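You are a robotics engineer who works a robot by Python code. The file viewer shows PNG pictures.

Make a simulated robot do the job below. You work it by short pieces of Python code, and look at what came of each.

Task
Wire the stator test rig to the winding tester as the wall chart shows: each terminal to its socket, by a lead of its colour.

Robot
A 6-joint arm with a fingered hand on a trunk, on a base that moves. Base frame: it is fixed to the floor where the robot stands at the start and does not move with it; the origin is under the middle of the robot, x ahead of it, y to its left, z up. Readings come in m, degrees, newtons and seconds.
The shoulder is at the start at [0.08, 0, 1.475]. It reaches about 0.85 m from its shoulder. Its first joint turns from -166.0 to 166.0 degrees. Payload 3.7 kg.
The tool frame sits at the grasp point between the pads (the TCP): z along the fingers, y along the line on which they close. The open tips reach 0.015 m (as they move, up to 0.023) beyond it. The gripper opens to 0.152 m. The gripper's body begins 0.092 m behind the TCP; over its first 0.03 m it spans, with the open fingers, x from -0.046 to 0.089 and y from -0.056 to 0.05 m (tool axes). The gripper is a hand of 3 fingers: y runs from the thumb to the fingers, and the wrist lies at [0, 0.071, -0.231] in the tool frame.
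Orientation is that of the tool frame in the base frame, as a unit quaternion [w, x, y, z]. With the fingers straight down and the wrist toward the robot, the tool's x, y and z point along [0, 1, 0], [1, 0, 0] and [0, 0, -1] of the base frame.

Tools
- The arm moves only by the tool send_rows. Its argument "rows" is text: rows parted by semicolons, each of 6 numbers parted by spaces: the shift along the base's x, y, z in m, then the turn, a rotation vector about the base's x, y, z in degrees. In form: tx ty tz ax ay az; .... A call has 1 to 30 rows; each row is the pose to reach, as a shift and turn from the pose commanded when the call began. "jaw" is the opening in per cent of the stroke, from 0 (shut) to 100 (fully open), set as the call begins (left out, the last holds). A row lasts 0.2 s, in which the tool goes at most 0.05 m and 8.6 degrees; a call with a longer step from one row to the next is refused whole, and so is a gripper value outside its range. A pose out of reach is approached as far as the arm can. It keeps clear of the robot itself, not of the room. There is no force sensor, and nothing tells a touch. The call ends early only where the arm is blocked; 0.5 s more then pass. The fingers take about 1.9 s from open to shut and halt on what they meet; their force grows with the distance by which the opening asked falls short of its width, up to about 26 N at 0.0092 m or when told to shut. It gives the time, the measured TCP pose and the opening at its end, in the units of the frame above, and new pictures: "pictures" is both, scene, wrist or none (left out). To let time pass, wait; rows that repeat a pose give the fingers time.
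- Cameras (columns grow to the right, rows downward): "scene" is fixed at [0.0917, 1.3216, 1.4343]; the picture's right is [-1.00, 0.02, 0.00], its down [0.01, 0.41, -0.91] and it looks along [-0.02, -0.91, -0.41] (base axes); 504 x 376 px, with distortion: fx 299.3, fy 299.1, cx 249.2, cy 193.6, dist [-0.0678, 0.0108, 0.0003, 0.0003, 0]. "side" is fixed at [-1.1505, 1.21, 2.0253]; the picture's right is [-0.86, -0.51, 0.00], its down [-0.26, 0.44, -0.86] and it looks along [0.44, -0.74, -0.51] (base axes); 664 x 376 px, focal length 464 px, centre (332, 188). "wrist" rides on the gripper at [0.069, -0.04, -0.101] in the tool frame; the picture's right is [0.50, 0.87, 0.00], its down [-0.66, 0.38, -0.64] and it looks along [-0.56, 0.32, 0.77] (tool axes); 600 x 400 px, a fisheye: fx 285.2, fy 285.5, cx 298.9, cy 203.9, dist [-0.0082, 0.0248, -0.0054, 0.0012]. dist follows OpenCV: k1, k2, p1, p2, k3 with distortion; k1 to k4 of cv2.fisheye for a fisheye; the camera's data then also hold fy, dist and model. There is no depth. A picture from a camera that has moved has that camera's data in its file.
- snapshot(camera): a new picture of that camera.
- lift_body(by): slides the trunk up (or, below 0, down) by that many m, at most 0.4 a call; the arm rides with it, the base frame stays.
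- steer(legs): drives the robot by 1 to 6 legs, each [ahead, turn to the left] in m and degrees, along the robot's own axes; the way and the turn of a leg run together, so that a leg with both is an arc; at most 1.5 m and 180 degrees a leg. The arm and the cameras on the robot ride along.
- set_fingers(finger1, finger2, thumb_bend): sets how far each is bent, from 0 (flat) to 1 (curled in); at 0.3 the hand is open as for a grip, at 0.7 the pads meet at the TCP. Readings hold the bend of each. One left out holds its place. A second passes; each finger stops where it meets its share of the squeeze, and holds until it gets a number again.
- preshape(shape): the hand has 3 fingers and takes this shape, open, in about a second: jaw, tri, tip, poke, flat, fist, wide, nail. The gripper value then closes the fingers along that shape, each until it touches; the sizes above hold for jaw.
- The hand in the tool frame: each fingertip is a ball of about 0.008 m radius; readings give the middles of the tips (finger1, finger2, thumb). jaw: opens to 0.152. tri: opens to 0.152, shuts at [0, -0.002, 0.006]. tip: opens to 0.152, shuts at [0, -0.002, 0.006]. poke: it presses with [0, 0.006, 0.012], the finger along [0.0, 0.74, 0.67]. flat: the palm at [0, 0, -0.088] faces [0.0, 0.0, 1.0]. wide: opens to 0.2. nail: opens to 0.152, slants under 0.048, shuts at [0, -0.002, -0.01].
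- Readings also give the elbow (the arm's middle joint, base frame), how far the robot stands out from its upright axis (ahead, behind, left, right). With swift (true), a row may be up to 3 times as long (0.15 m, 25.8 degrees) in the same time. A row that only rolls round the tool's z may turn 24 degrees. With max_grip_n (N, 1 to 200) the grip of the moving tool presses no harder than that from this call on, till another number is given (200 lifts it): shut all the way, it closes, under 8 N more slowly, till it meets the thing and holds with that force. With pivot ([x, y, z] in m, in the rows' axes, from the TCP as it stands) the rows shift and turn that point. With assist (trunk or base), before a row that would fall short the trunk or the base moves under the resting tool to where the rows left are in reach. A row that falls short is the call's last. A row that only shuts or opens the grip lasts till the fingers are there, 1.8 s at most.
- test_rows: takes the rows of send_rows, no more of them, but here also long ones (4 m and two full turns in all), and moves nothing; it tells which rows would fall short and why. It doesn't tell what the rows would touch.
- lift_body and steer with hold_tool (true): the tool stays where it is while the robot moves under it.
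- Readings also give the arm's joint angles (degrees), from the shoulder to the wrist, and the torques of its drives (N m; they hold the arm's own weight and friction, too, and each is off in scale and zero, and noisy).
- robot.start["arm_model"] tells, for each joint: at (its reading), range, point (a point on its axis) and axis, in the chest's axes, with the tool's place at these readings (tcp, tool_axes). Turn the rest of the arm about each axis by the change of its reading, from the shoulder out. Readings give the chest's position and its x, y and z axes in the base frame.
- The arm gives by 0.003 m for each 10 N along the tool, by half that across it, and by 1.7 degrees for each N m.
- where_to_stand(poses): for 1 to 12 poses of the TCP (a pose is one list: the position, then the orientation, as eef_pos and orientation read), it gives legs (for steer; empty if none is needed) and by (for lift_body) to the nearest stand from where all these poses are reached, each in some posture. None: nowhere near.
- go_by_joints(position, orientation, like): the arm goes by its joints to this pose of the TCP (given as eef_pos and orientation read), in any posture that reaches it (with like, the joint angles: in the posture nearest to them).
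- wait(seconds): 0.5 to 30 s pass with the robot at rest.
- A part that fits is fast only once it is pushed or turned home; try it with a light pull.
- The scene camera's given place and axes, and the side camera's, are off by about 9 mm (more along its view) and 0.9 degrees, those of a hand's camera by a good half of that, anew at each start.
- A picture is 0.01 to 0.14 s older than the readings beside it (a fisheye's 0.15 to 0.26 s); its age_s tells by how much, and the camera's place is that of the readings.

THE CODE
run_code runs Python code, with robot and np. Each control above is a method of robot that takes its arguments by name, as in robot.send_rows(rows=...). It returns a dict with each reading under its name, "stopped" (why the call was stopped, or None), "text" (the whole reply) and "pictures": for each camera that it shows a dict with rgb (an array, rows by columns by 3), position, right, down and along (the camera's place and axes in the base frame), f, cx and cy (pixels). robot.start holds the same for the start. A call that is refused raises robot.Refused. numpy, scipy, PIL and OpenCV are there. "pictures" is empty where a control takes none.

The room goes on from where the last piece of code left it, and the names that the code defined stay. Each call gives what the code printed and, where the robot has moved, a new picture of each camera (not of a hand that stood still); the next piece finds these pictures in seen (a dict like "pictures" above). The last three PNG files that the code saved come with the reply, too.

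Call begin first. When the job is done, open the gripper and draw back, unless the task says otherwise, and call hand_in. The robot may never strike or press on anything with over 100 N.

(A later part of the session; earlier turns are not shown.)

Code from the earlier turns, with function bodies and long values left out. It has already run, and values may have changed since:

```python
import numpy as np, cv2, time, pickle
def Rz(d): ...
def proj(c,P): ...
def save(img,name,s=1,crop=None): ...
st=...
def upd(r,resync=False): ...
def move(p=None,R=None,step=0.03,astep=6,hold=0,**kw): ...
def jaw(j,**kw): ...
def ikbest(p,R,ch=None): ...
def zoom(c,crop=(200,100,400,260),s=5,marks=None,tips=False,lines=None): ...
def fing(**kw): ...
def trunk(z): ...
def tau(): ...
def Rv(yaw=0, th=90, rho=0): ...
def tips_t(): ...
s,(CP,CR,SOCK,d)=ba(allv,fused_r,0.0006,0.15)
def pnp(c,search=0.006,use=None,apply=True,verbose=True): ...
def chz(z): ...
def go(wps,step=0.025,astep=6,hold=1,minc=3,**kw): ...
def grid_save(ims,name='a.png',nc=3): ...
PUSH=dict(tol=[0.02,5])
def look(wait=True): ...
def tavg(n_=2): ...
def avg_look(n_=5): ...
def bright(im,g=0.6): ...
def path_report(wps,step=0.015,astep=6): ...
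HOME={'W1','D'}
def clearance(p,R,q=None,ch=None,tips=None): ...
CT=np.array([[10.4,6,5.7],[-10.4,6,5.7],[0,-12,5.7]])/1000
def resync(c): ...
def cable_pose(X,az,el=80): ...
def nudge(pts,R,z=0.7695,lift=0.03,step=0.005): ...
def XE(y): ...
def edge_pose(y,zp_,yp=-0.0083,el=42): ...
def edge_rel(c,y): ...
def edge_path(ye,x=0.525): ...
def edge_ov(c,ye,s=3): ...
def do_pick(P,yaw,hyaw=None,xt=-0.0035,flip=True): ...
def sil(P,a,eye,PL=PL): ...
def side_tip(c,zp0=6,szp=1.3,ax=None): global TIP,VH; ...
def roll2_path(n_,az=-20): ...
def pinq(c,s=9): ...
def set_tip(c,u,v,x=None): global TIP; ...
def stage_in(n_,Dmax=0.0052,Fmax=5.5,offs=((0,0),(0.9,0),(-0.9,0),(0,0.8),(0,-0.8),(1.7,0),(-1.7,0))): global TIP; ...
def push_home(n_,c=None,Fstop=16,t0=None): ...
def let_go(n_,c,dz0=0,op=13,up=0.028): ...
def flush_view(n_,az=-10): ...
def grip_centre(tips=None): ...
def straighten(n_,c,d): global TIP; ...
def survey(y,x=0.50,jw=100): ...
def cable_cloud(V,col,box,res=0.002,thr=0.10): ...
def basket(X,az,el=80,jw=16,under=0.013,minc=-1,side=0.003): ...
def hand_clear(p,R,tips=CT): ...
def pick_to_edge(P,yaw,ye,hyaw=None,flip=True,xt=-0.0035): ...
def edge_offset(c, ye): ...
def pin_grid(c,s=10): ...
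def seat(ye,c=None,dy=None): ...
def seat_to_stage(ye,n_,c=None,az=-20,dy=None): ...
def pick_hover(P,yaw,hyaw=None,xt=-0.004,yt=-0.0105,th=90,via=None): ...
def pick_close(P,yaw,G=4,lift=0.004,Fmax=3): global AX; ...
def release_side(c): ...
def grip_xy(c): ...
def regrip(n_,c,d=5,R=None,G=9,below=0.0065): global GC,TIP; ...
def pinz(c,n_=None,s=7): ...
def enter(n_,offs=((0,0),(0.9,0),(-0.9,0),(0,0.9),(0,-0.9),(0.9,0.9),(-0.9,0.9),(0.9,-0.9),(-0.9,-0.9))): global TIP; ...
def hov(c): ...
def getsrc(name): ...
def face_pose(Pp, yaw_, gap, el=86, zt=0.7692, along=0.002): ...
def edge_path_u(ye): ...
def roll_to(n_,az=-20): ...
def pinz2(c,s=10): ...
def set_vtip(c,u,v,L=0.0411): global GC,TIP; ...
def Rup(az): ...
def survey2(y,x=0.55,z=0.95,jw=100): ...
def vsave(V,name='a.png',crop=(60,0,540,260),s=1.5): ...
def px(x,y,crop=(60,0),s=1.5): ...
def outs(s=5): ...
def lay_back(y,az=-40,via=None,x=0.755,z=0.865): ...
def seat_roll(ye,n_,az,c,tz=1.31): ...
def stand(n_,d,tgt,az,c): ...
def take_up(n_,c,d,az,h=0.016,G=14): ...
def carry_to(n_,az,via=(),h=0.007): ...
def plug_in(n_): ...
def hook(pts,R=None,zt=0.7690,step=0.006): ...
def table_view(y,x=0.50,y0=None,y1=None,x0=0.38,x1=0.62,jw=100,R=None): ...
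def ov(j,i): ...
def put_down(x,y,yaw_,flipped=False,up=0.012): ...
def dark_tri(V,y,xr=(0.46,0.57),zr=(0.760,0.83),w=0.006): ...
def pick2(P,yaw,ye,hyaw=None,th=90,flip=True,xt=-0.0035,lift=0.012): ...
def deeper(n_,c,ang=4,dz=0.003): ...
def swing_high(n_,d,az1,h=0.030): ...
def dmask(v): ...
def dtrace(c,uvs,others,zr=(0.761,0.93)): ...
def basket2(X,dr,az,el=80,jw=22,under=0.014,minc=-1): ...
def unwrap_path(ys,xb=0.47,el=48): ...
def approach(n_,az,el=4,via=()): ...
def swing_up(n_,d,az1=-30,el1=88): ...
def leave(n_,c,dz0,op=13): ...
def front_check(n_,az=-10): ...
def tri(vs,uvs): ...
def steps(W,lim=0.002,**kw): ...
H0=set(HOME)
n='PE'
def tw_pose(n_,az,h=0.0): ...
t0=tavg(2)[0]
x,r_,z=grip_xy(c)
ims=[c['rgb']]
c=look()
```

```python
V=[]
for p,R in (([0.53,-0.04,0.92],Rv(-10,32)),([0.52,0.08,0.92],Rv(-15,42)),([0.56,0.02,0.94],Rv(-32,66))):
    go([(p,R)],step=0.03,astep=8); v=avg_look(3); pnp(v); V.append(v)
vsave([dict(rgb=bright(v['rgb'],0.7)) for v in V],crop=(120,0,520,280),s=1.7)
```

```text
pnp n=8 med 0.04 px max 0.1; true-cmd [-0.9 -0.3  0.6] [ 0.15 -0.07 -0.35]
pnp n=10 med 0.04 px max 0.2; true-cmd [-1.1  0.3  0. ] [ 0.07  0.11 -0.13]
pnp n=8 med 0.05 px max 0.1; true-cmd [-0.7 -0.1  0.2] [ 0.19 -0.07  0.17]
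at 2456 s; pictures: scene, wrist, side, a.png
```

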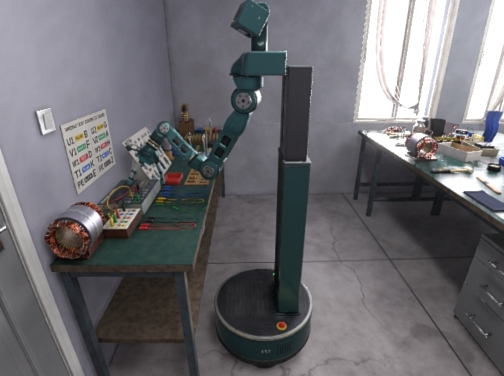

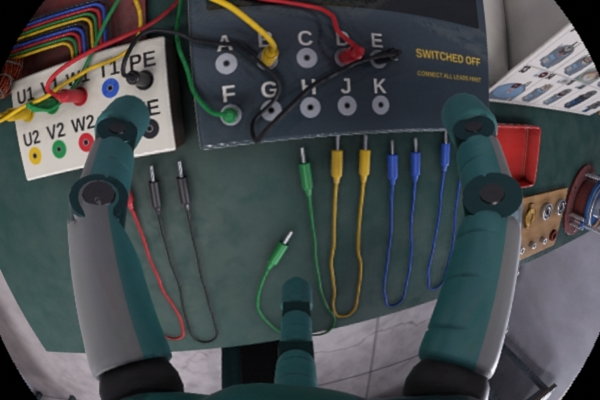

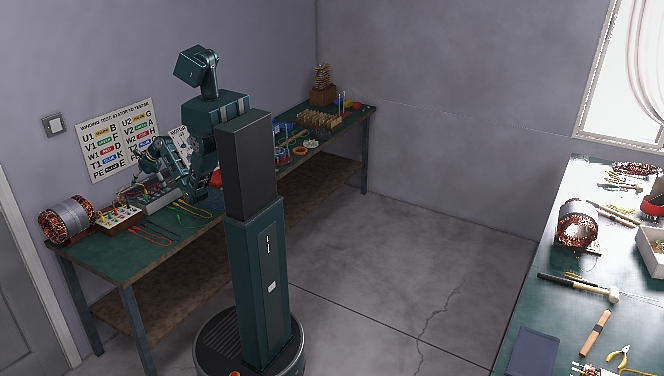

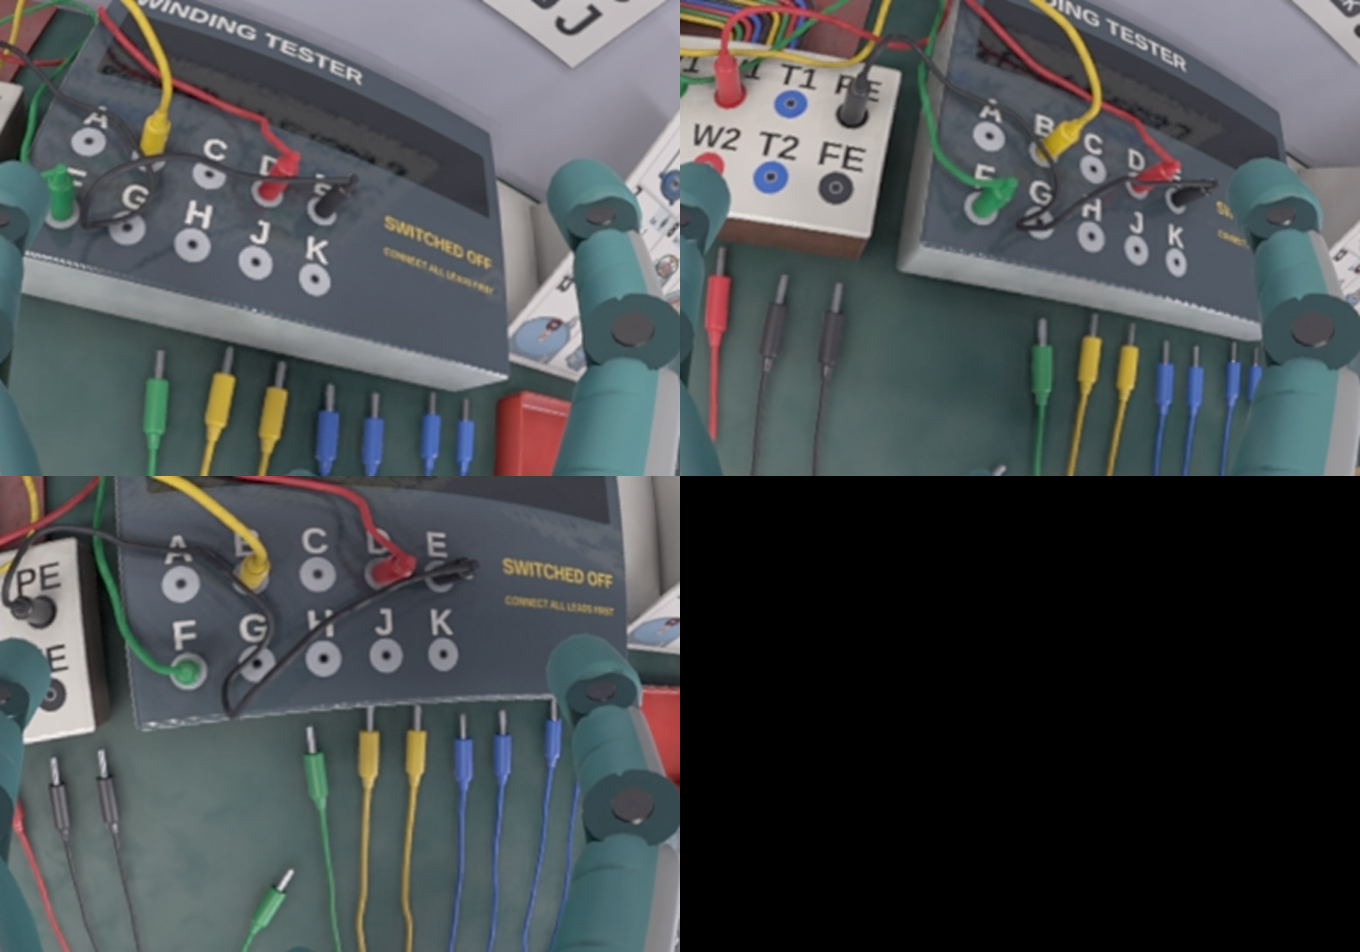

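```python
def twist(n_,a0,a1,k,G=7):
    HOME.discard(n_); ims=[]
    try:
        for i in range(k):
            go([tw_pose(n_,(a0+a1)/2 if i else a0,0.052),tw_pose(n_,a0,0.045)],step=0.015,astep=8); c=look(); pnp(c,verbose=False); dev=c['fp']-c['cp']; ims.append(c['rgb'])
            p,R=tw_pose(n_,a0); go([(p-dev,R)],step=0.008); jaw(0,max_grip_n=G); t=np.array(st.r['fingertips']); print(i,tips_t())
            p,R=tw_pose(n_,a1); go([(p-dev,R)],astep=6,**PUSH); ims.append(look()['rgb']); jaw(16); move(st.p+[0,0,0.035],step=0.009)
    finally: HOME.add(n_)
    return ims
jaw(16); go([([0.62,0.11,0.93],Rv(-15,78))],step=0.02)
ims=twist('PE',-2,-70,3); grid_save([cv2.resize(bright(i,0.75),(450,300)) for i in ims],'b.png',nc=2)
go([([0.60,0.07,0.95],Rv(-35,65))],step=0.02); jaw(100); go([([0.57,0.03,0.96],Rv(-15,50))],step=0.02); c=look(); pnp(c); save(bright(zoom(c,(60,0,540,260),2.5),0.75),'a.png')
```

```text
0 [[10.0, 6.3, 7.3], [-9.7, 5.6, 7.0], [-0.4, -13.5, 7.3]]
1 [[10.4, 6.0, 6.1], [-9.9, 5.7, 5.8], [0.2, -13.4, 6.3]]
2 [[11.6, 7.0, 6.4], [-9.6, 6.1, 7.0], [0.2, -13.9, 5.6]]
pnp n=8 med 0.07 px max 0.2; true-cmd [-0.9  0.1  0.7] [0.04 0.35 0.1 ]
at 2499 s; pictures: scene, wrist, side, b.png, a.png
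```

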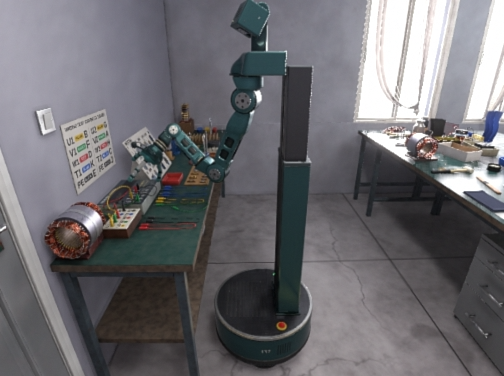

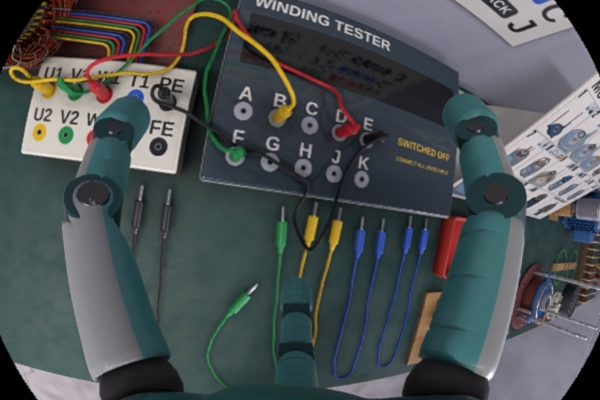

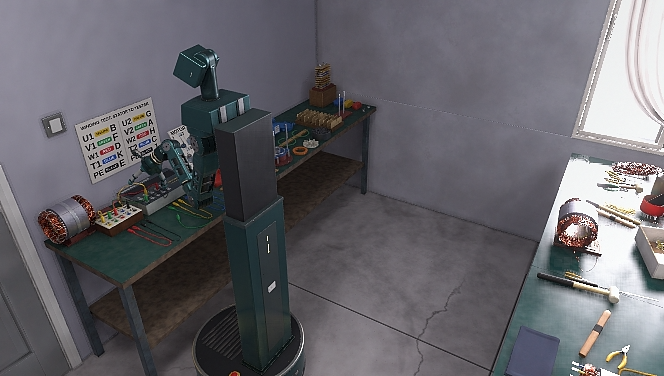

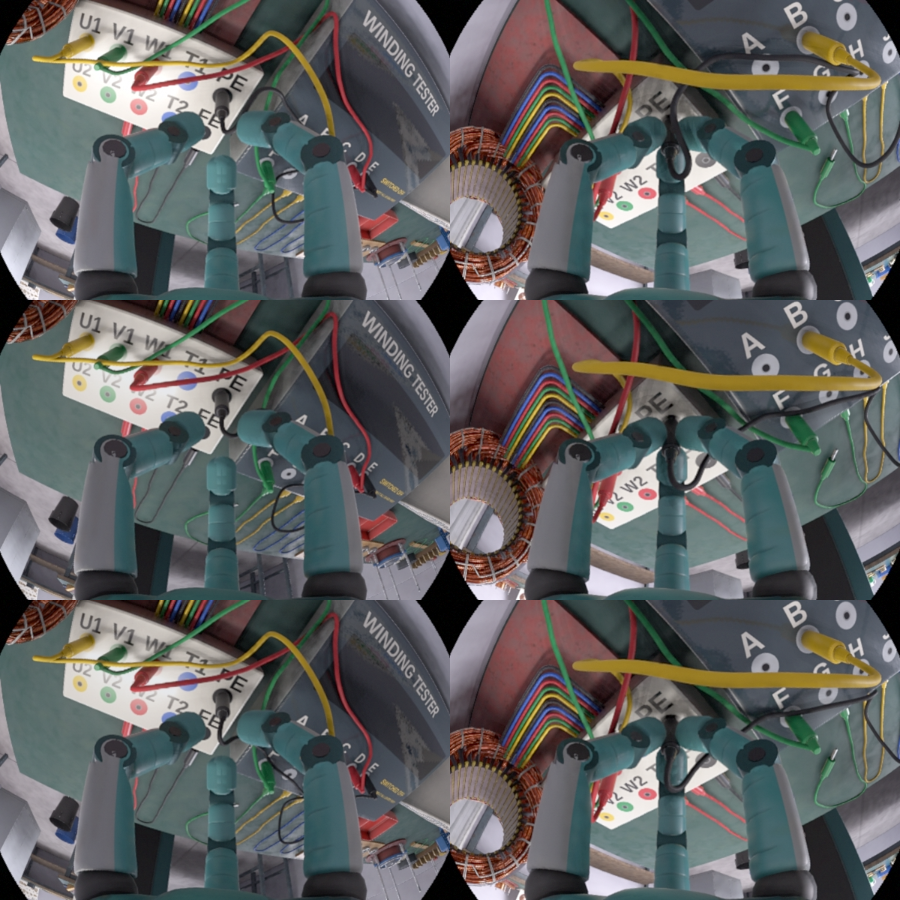

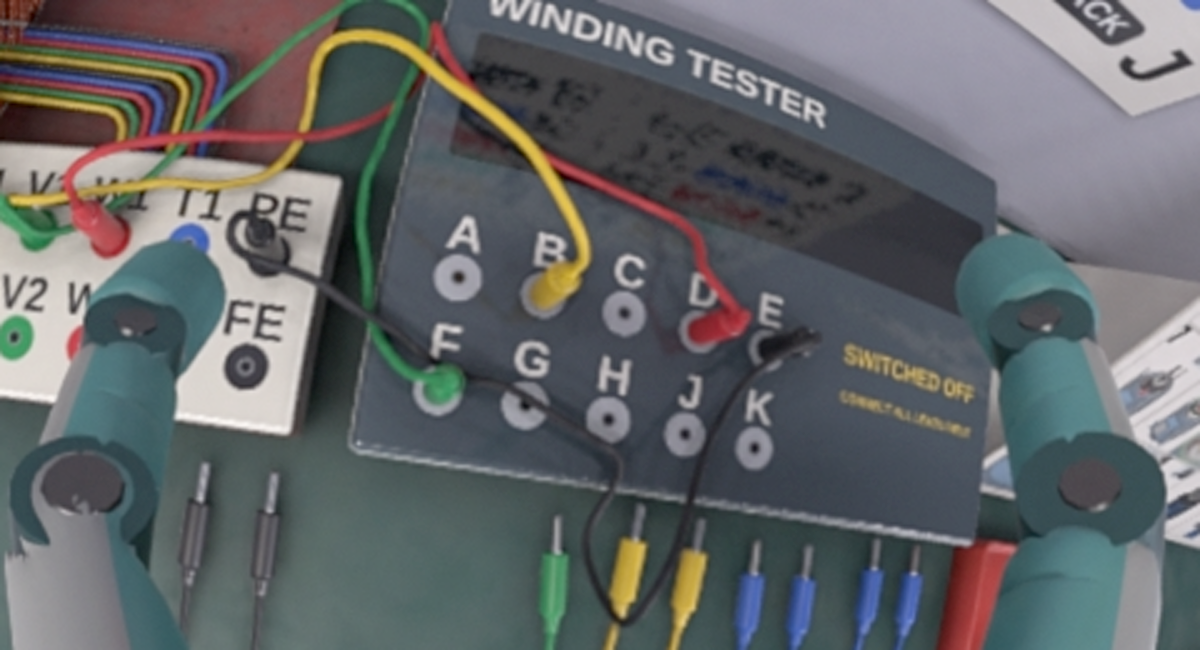

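```python
V=[]
for p,R in (([0.49,-0.07,0.91],Rv(-15,38)),([0.49,0.04,0.91],Rv(-15,45)),([0.53,-0.02,0.92],Rv(-32,66))):
    go([(p,R)],step=0.03,astep=8); v=avg_look(3); pnp(v); V.append(v)
vsave([dict(rgb=bright(v['rgb'],0.7)) for v in V],crop=(120,0,520,280),s=1.7)
```

```text
pnp n=7 med 0.06 px max 0.1; true-cmd [-1.5 -0.3  0.4] [0.   0.24 0.03]
pnp n=11 med 0.03 px max 0.2; true-cmd [-0.3  0.7  0.1] [ 0.04 -0.    0.11]
pnp n=6 med 0.06 px max 0.1; true-cmd [-0.6 -0.  -0.2] [-0.   -0.03 -0.07]
at 2506 s; pictures: scene, wrist, side, a.png
```

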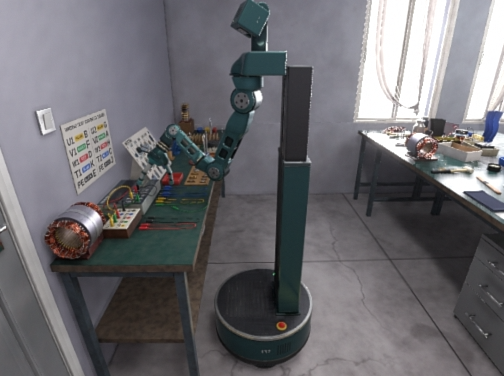

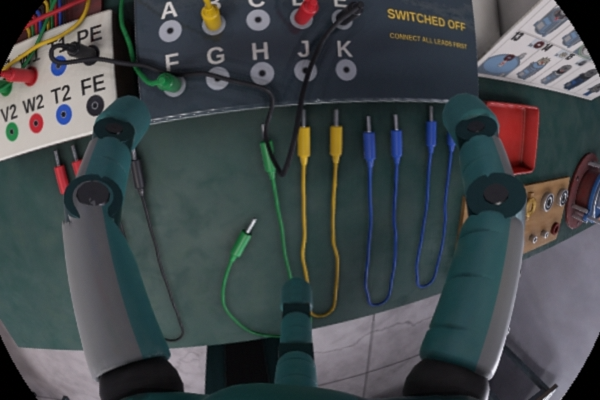

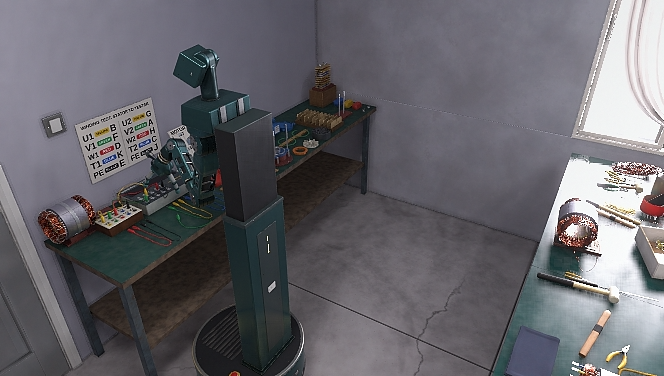

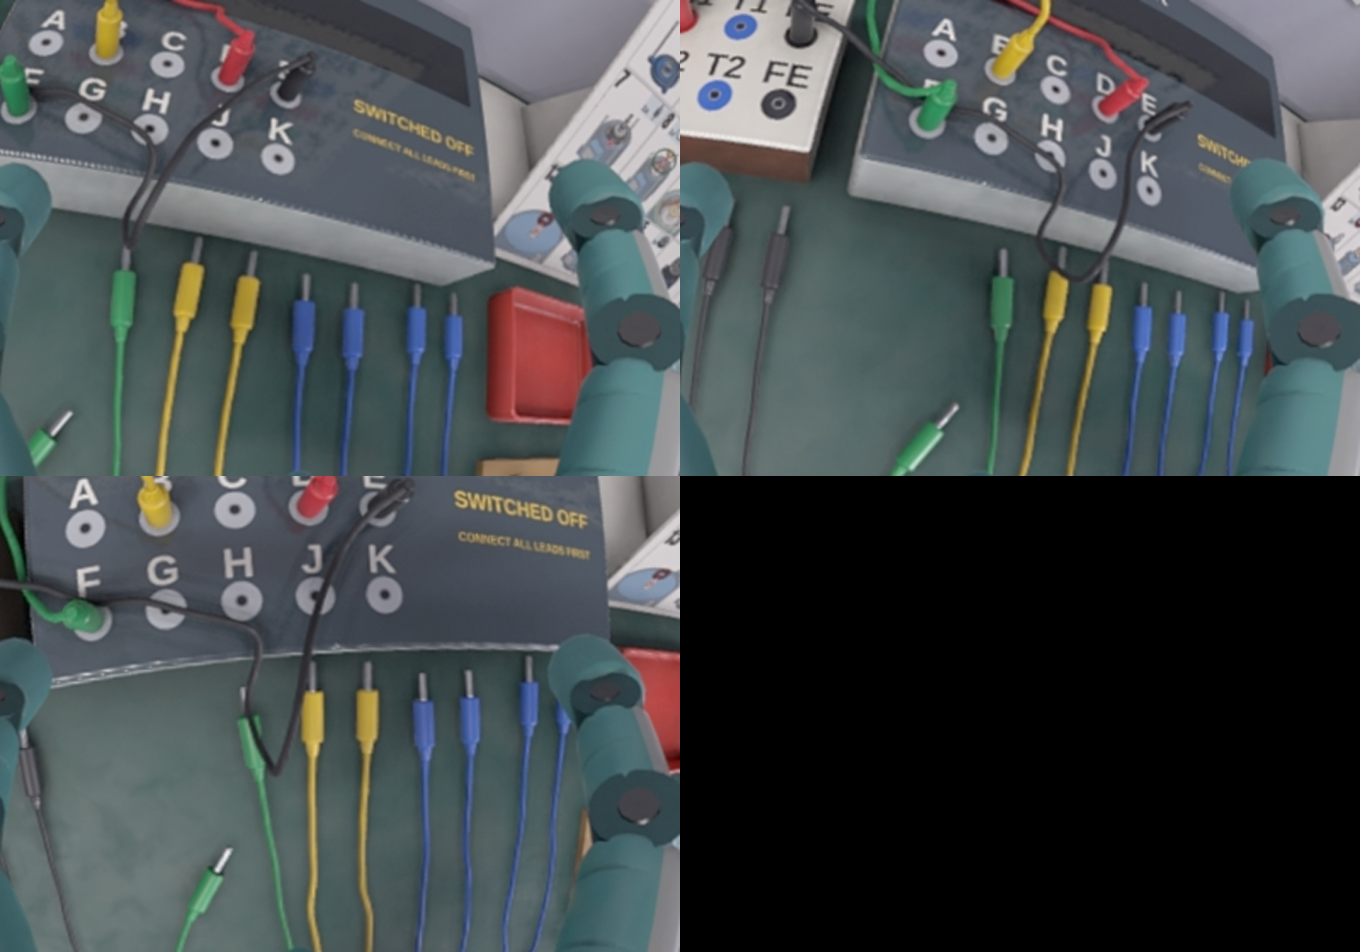

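```python
dtrace(V[1],[px(x-680,y,(120,0),1.7) for x,y in [(1132,150),(1125,200),(1110,245),(1095,270),(1080,279),(1060,270),(1043,250),(1043,222),(1060,190),(1055,160),(1000,122)]],[V[0],V[2]])
```

```text
[386.  88.] [([0.6011, -0.0517, 0.8514], 0.29), ([0.5945, -0.0443, 0.8614], 0.22)]
[382. 118.] [([0.5625, -0.0347, 0.87], 0.29)]
[373. 144.] [([0.5396, -0.0273, 0.8711], 0.23)]
[364. 159.] [([0.5286, -0.0234, 0.8669], 0.16)]
[355. 164.] [([0.5263, -0.0234, 0.8554], 0.26)]
[344. 159.] [([0.5326, -0.0219, 0.839], 0.31)]
[334. 147.] [([0.5447, -0.0193, 0.8243], 0.16)]
[334. 131.] [([0.5616, -0.0209, 0.818], 0.23)]
[344. 112.] [([0.5768, -0.0234, 0.8293], 0.13), ([0.5825, -0.0298, 0.817], 0.09)]
[341.  94.] [([0.5879, -0.0148, 0.838], 0.16)]
[308.  72.] [([0.5999, 0.0157, 0.8374], 0.25), ([0.6163, 0.0064, 0.8104], 0.16)]
at 2506 s; pictures: none, as the robot has not moved
```

```python
jaw(20); X=np.array([0.528,-0.023,0.852])
R=Rv(-15,18)@Rz(-60); nn=R@np.array([np.cos(np.radians(150)),np.sin(np.radians(150)),0])
p=X-R@[0,0,0.006-0.012]-nn*0.005
W=[(p-R[:,2]*0.05+[0,0,0.03],Rv(-20,30)@Rz(-45)),(p-R[:,2]*0.035,R),(p,R)]; path_report(W)
go(W[:2],step=0.025,minc=0); go(W[2:],step=0.008,minc=0); c=look(); ims=[zoom(c,(180,90,420,290),2,marks=proj(c,X))]
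jaw(0,max_grip_n=5); c=look(); ims.append(zoom(c,(180,90,420,290),2)); print(tips_t())
ok=steps([([0.535,-0.04,0.91],Rv(-25,28)@Rz(-35)),([0.57,-0.055,0.96],Rv(-32,40)@Rz(-12)),([0.63,-0.065,0.988],Rv(-40,56))],step=0.01)
c=look(); ims.append(zoom(c,(180,90,420,290),2)); grid_save([bright(i,0.7) for i in ims]); save(outs(5),'b.png')
```

```text
margins [14, 15, 17, 19, 23, 31] jump 7 (38.7, 'dist2', 'tester')
[[6.4, 4.0, 8.3], [-5.7, 4.0, 8.6], [0.3, -5.6, 8.3]]
[ 0.535 -0.04   0.91 ] [-0.4 -0.1 -0.7]
[ 0.57  -0.055  0.96 ] [-0.2 -0.4  0.4]
[ 0.63  -0.065  0.988] [-1.2 -0.4 -0.8]
at 2523 s; pictures: scene, wrist, side, a.png, b.png
```

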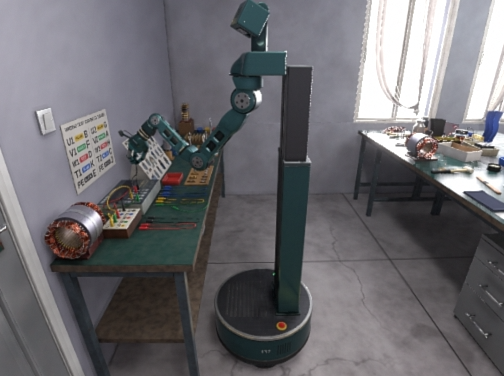

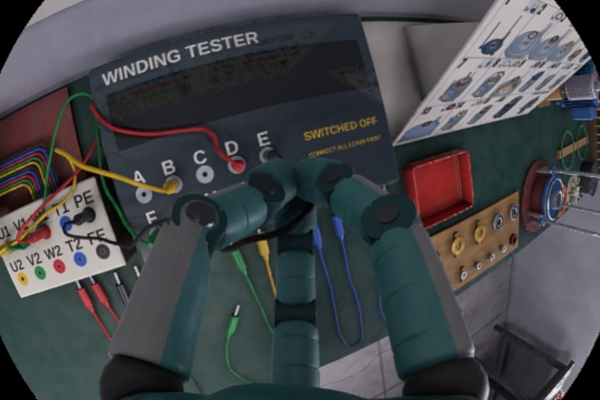

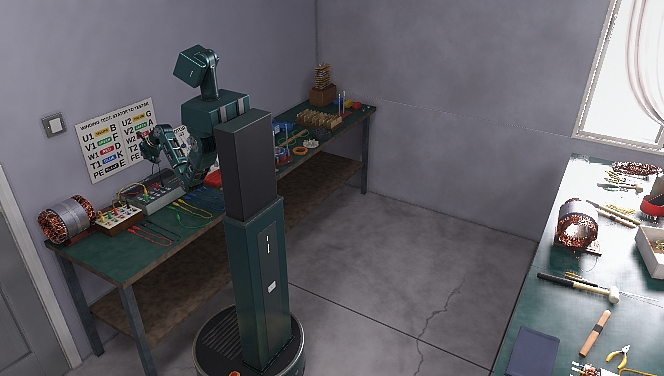

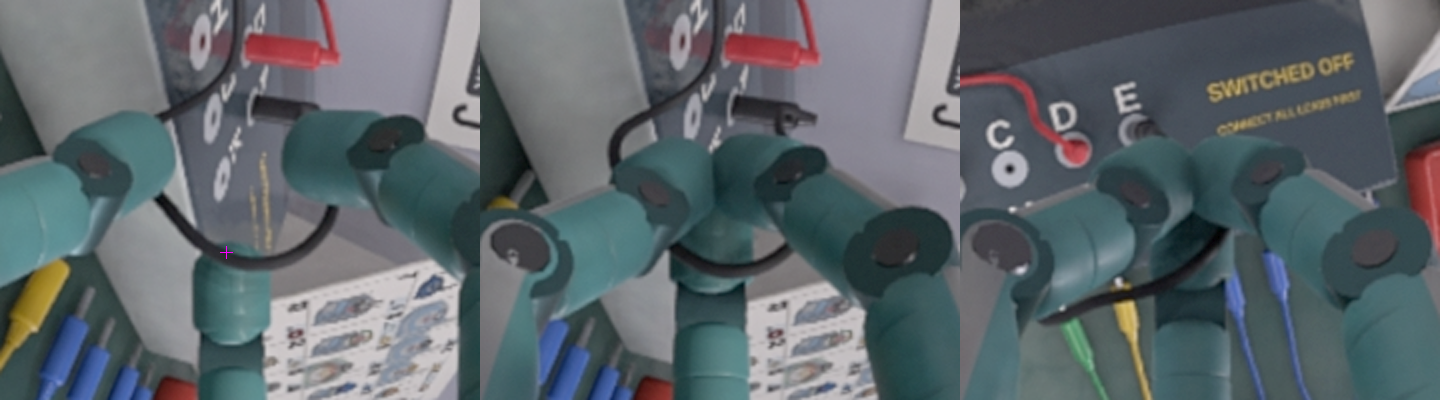

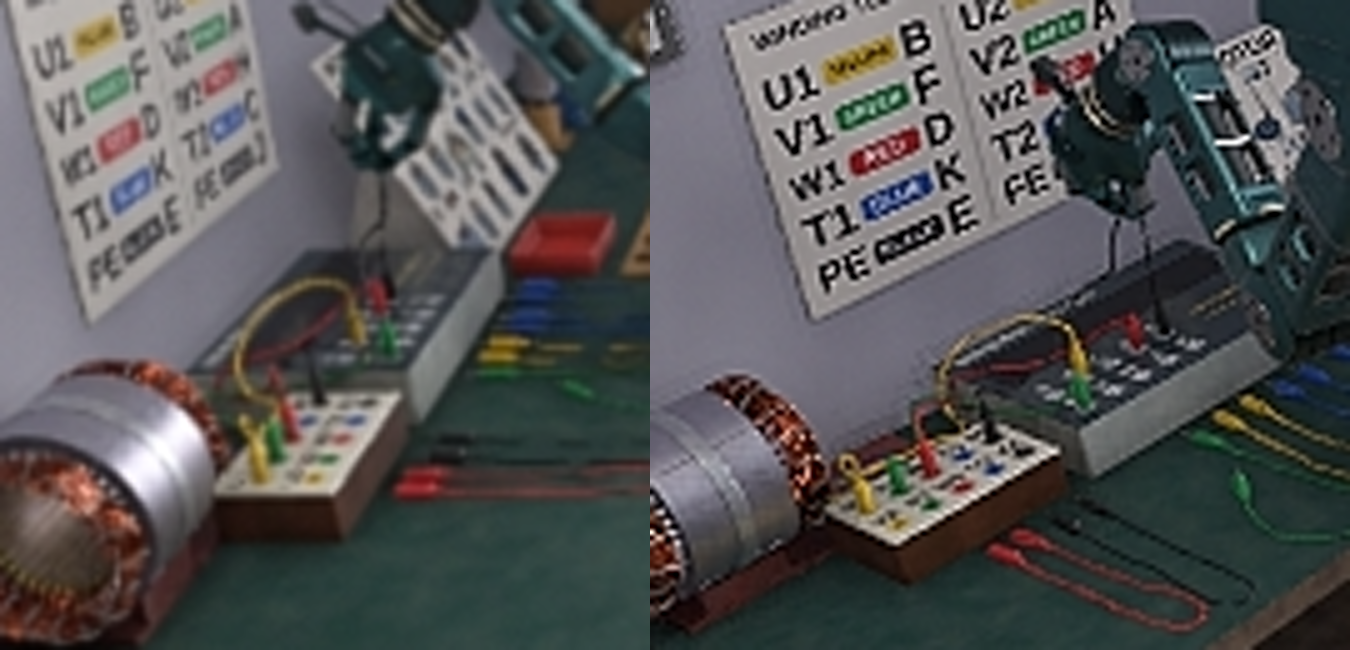

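```python
R=Rv(-42,62)
ok=steps([([0.68,-0.07,0.987],R),([0.715,-0.072,0.972],R),([0.748,-0.07,0.945],R),([0.752,-0.07,0.925],R)],step=0.01); c=look(); a=bright(c['rgb'],0.7); b=outs(4); print(clearance(st.p,st.R))
save(a,'a.png'); save(b,'b.png')
```

```text
[ 0.68  -0.07   0.987] [-2.3  0.8  0.3]
[ 0.715 -0.072  0.972] [-1.8  0.4  0.7]
[ 0.748 -0.07   0.945] [ 0.1 -0.2  1. ]
[ 0.752 -0.07   0.925] [-1.4  0.1  0. ]
(3.9, 'cam', 'wall')
at 2531 s; pictures: scene, wrist, side, a.png, b.png
```

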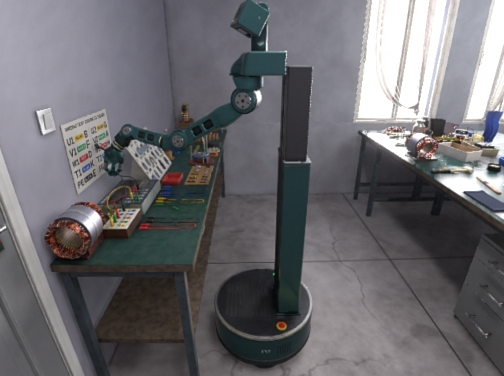

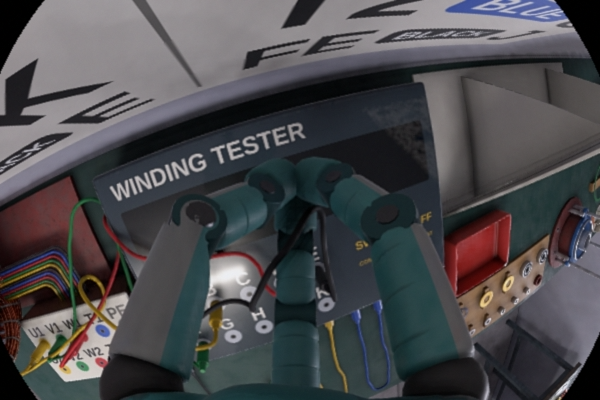

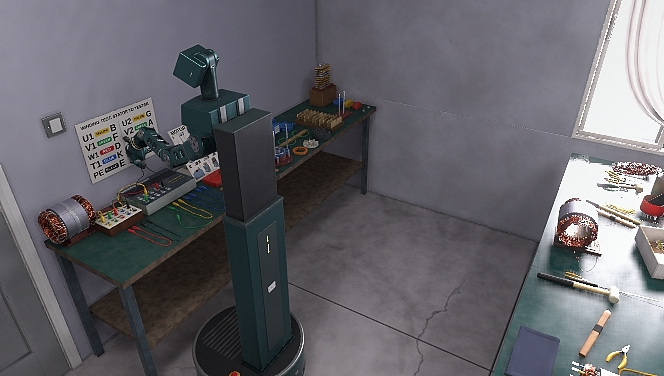

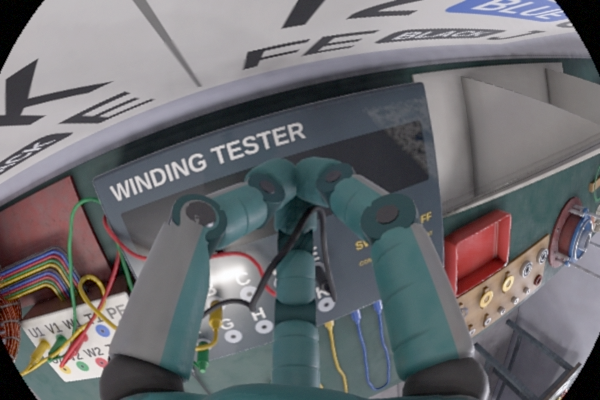

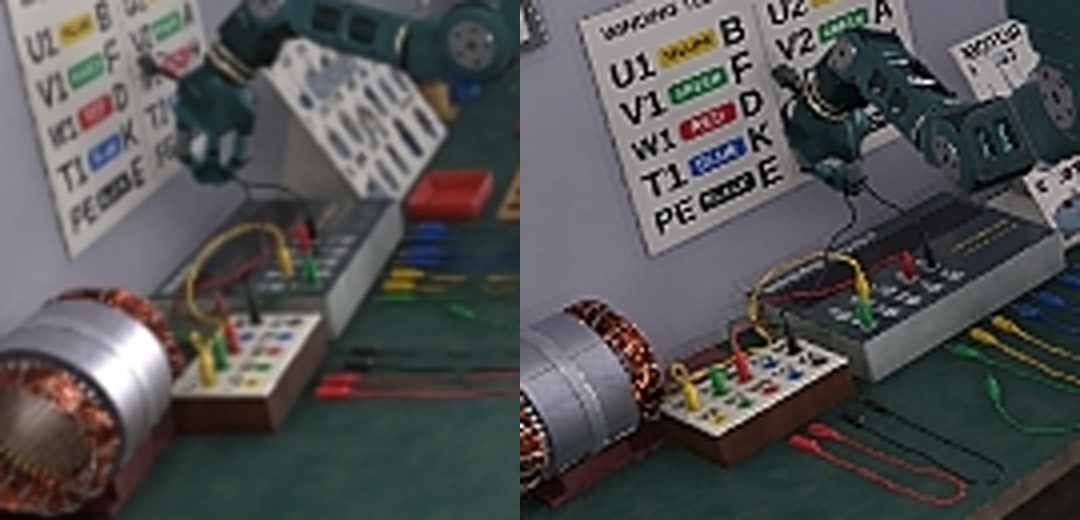

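```python
R=Rv(-44,60)
go([([0.75,-0.07,0.885],R)],step=0.012,minc=0); jaw(14); c=look(); ims=[c['rgb']]; fing(finger2=0.45); c=look(); ims.append(c['rgb']); fing(finger2=0.33); upd(robot.wait(seconds=1)); c=look(); ims.append(c['rgb'])
grid_save([bright(i,0.7) for i in ims]); save(outs(4),'b.png')
```

```text
at 2540 s; pictures: scene, wrist, side, a.png, b.png
```

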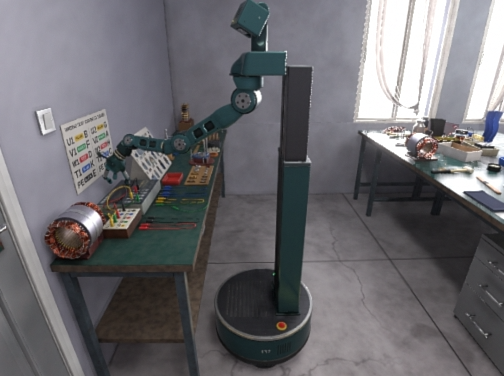

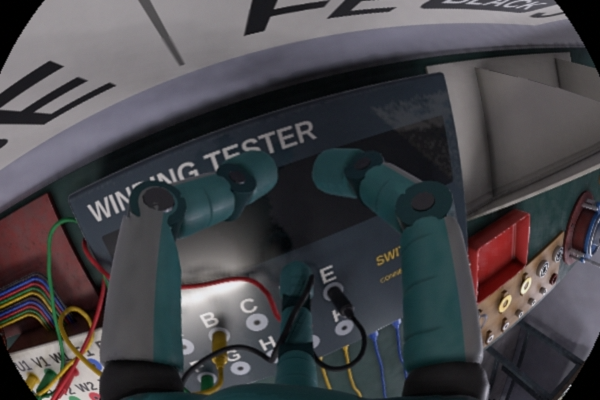

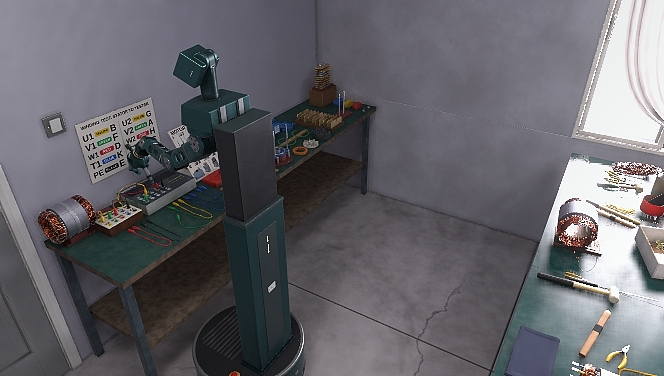

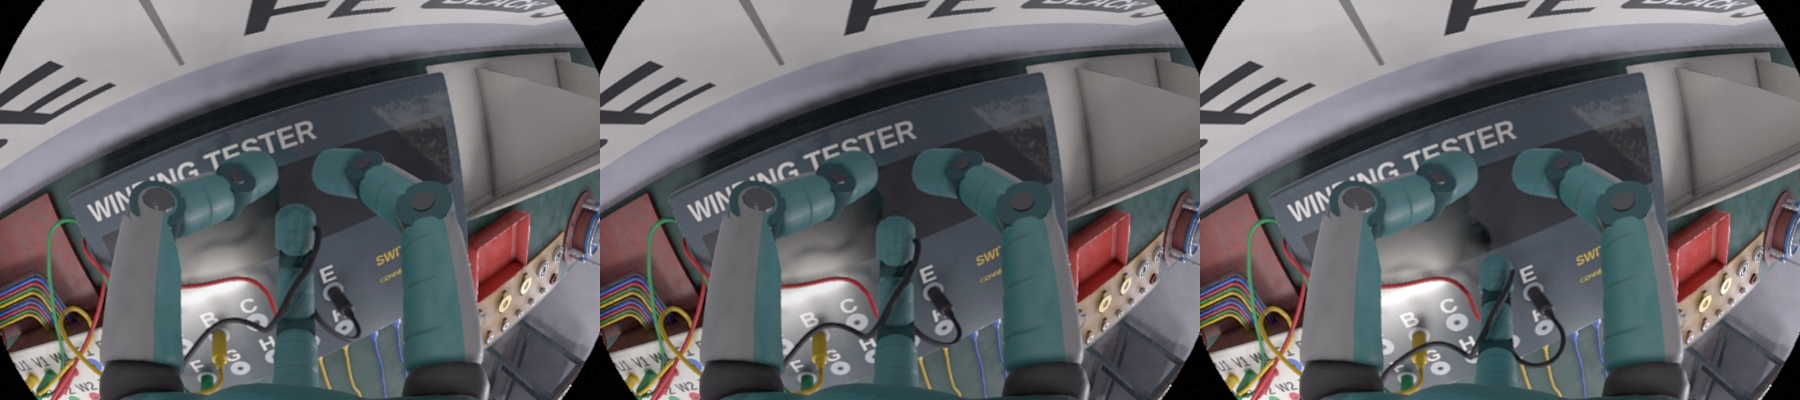

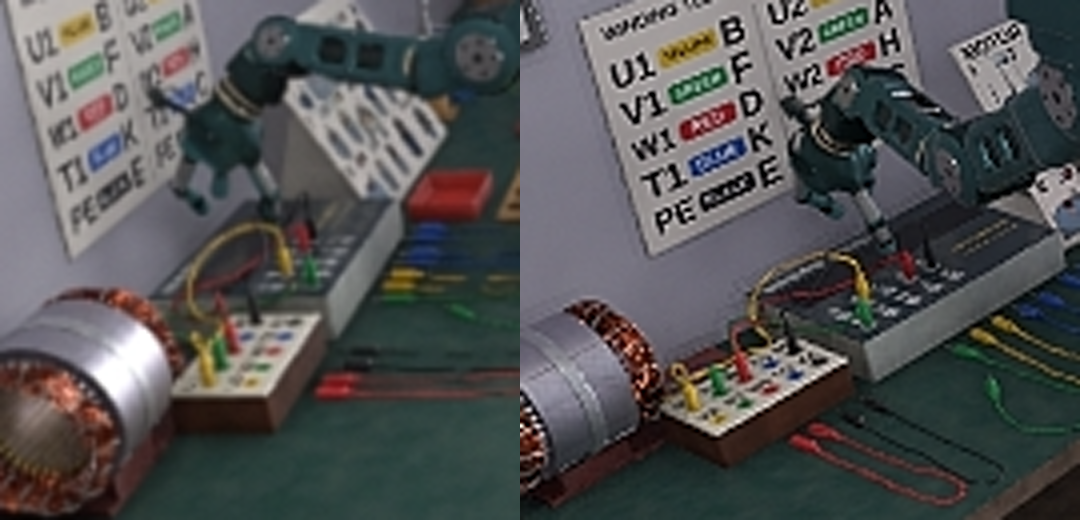

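```python
T_=np.array(st.r['fingertips']); print(st.p+st.R@T_[1])
def f2(X,R): return np.array(X)-R@T_[1],R
R=Rv(-46,60)
W=[f2([0.70,-0.075,0.835],R),f2([0.695,-0.10,0.8315],R),f2([0.685,-0.125,0.8315],R),f2([0.675,-0.145,0.8315],R)]
for p,R_ in W: print(p.round(3),round(ikbest(p,R_)[1]),clearance(p,R_))
ims=[]
for w in W:
    ok=steps([w],step=0.008,minc=-1); c=look(); ims.append(c['rgb'])
    if np.linalg.norm(np.array(st.r['eef_pos'])-st.p)>0.0035: break
grid_save([bright(i,0.7) for i in ims],nc=2); save(outs(4),'b.png')
```

```text
[ 0.6945 -0.0629  0.8499]
[ 0.755 -0.084  0.87 ] 31 (2.5, 'cam', 'wall')
[ 0.75  -0.109  0.867] 27 (7.5, 'cam', 'wall')
[ 0.74  -0.134  0.867] 29 (10.6, 'dist1', 'tester')
[ 0.73  -0.154  0.867] 31 (10.6, 'dist1', 'tester')
[ 0.755 -0.084  0.87 ] [-1.1  0.3 -0.2]
[ 0.75  -0.109  0.867] [-1.9  1.1  2.8]
at 2544 s; pictures: scene, wrist, side, a.png, b.png
```

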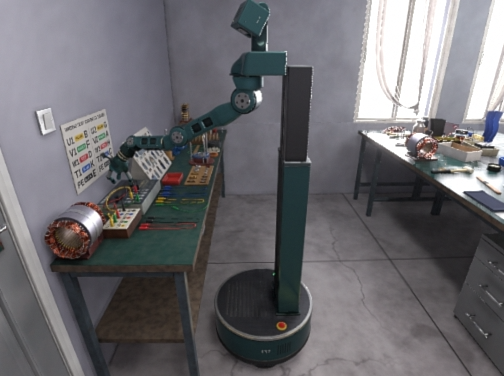

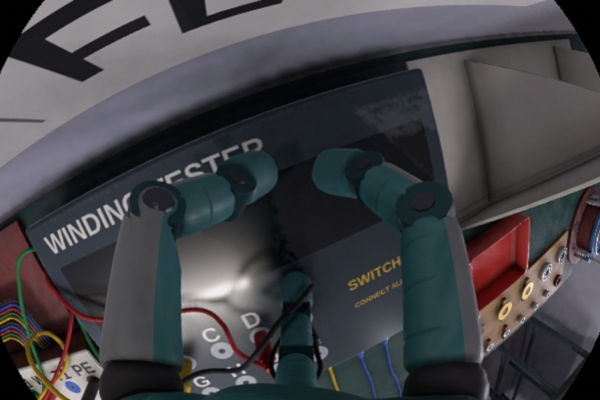

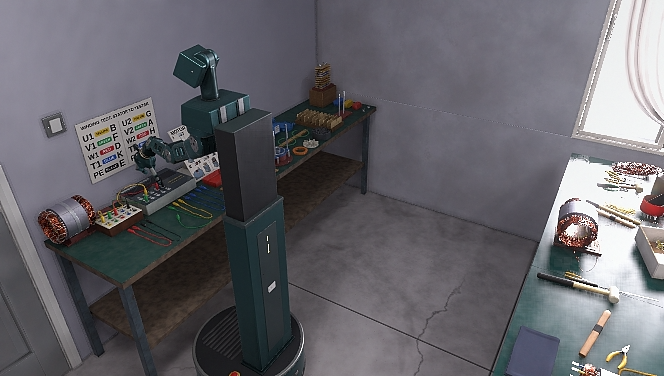

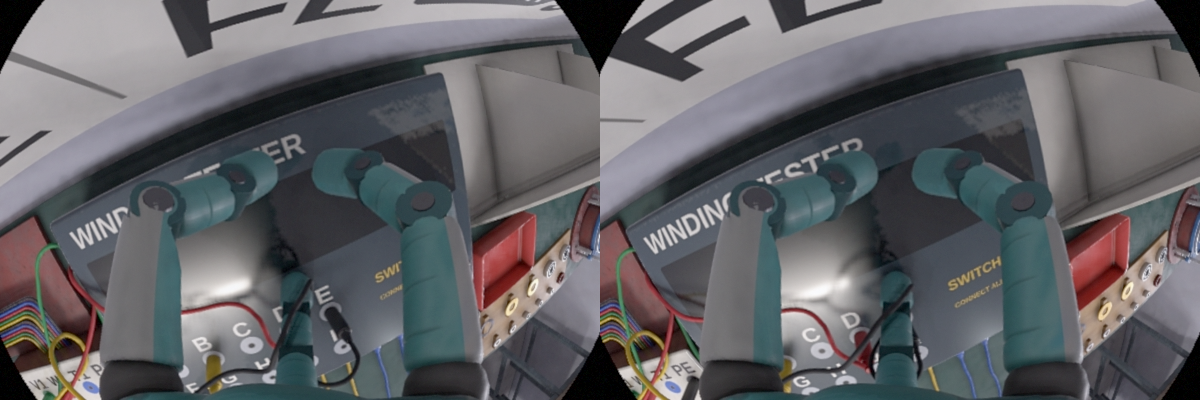

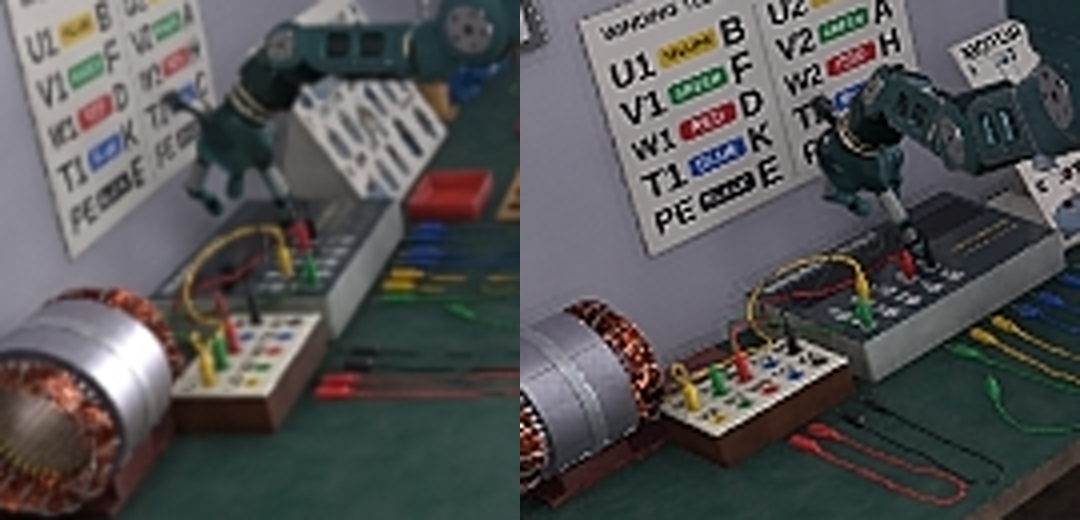

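```python
ims=[]
for w in [f2([0.695,-0.10,0.8365],R),f2([0.69,-0.118,0.836],R),f2([0.683,-0.135,0.836],R),f2([0.672,-0.15,0.836],R)]:
    ok=steps([w],step=0.008,minc=-1,**PUSH); c=look(); ims.append(c['rgb'])
    if np.linalg.norm(np.array(st.r['eef_pos'])-st.p)>0.003: break
grid_save([bright(i,0.7) for i in ims],nc=2); save(outs(4),'b.png')
```

```text
[ 0.75  -0.109  0.872] [-0.2 -0.1  0.5]
[ 0.745 -0.127  0.871] [ 0.1 -0.1  0.2]
[ 0.738 -0.144  0.871] [-1.2  1.1  0.1]
[ 0.727 -0.159  0.871] [-0.8  0.8 -0. ]
at 2551 s; pictures: scene, wrist, side, a.png, b.png
```

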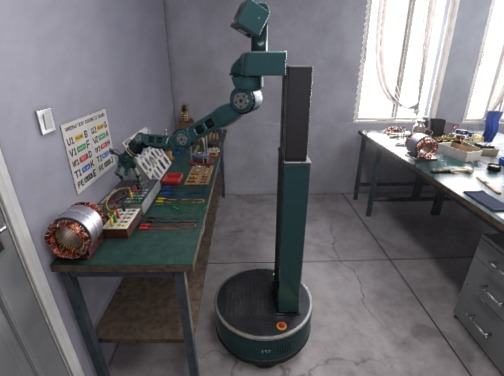

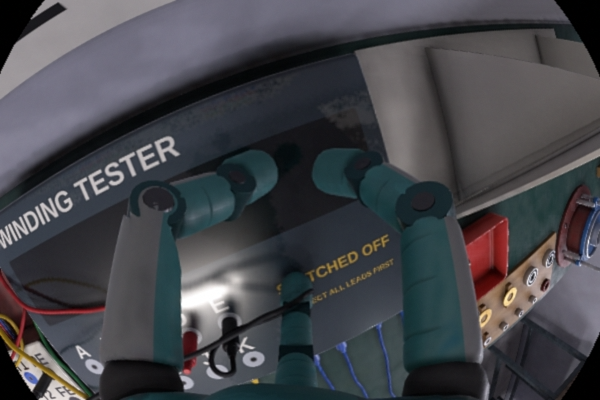

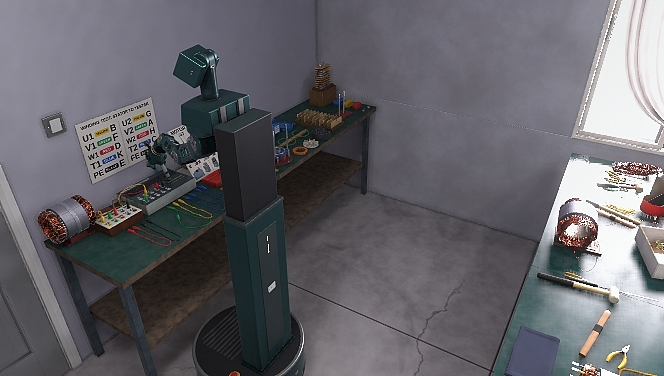

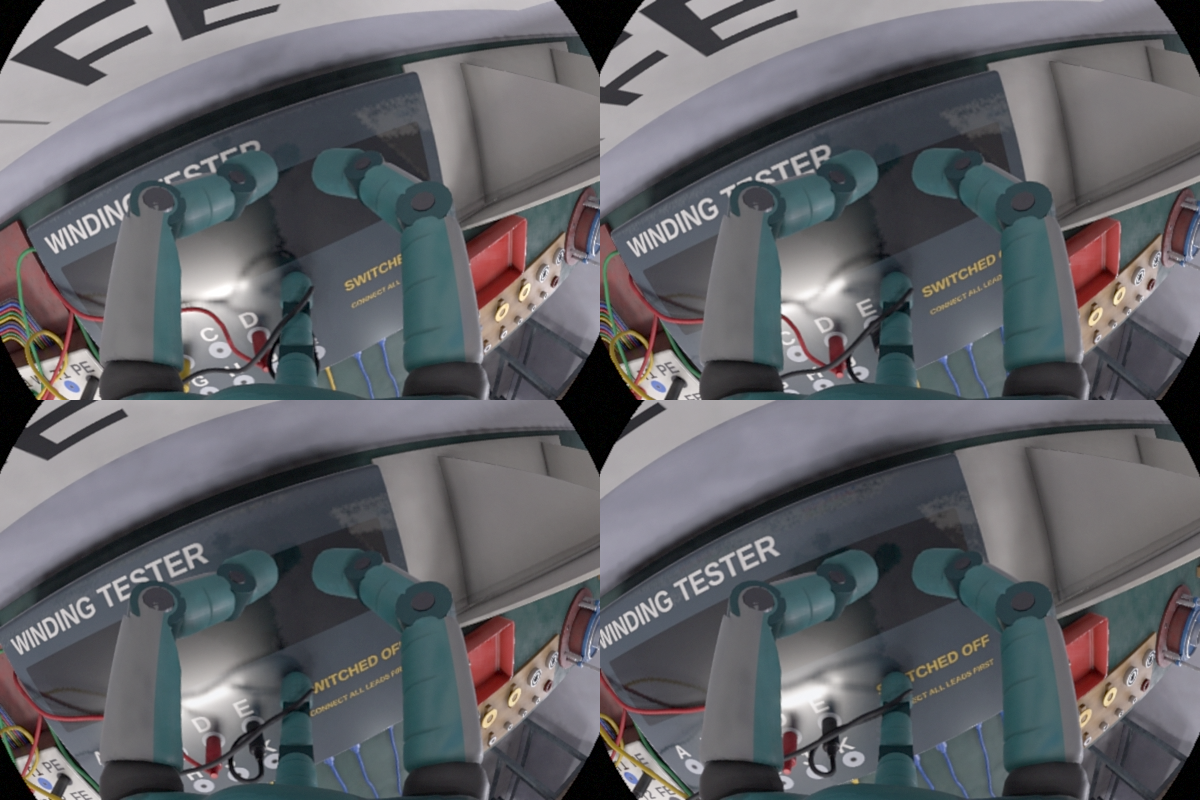

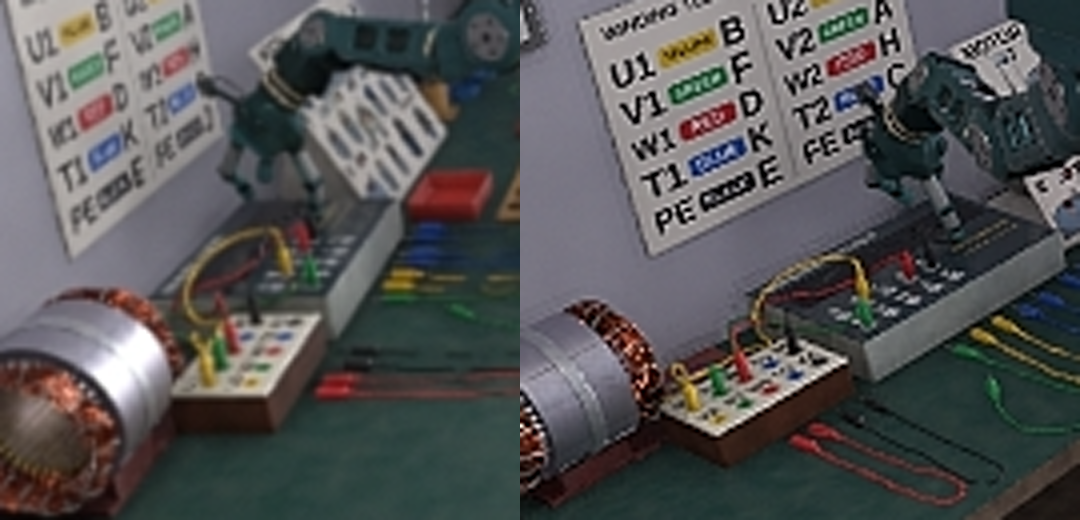

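```python
ims=[]
for w in [f2([0.668,-0.142,0.838],R),f2([0.662,-0.138,0.865],Rv(-46,64)),f2([0.655,-0.135,0.895],Rv(-46,66))]:
    ok=steps([w],step=0.006,minc=-1,**PUSH); c=look(); ims.append(c['rgb'])
grid_save([bright(i,0.7) for i in ims],nc=3); save(outs(4),'b.png')
```

```text
[ 0.723 -0.151  0.873] [-0.   0.4  0.2]
[ 0.719 -0.149  0.897] [-1.5 -0.9  1.2]
[ 0.713 -0.146  0.925] [-0.2  0.4  0.4]
at 2556 s; pictures: scene, wrist, side, a.png, b.png
```

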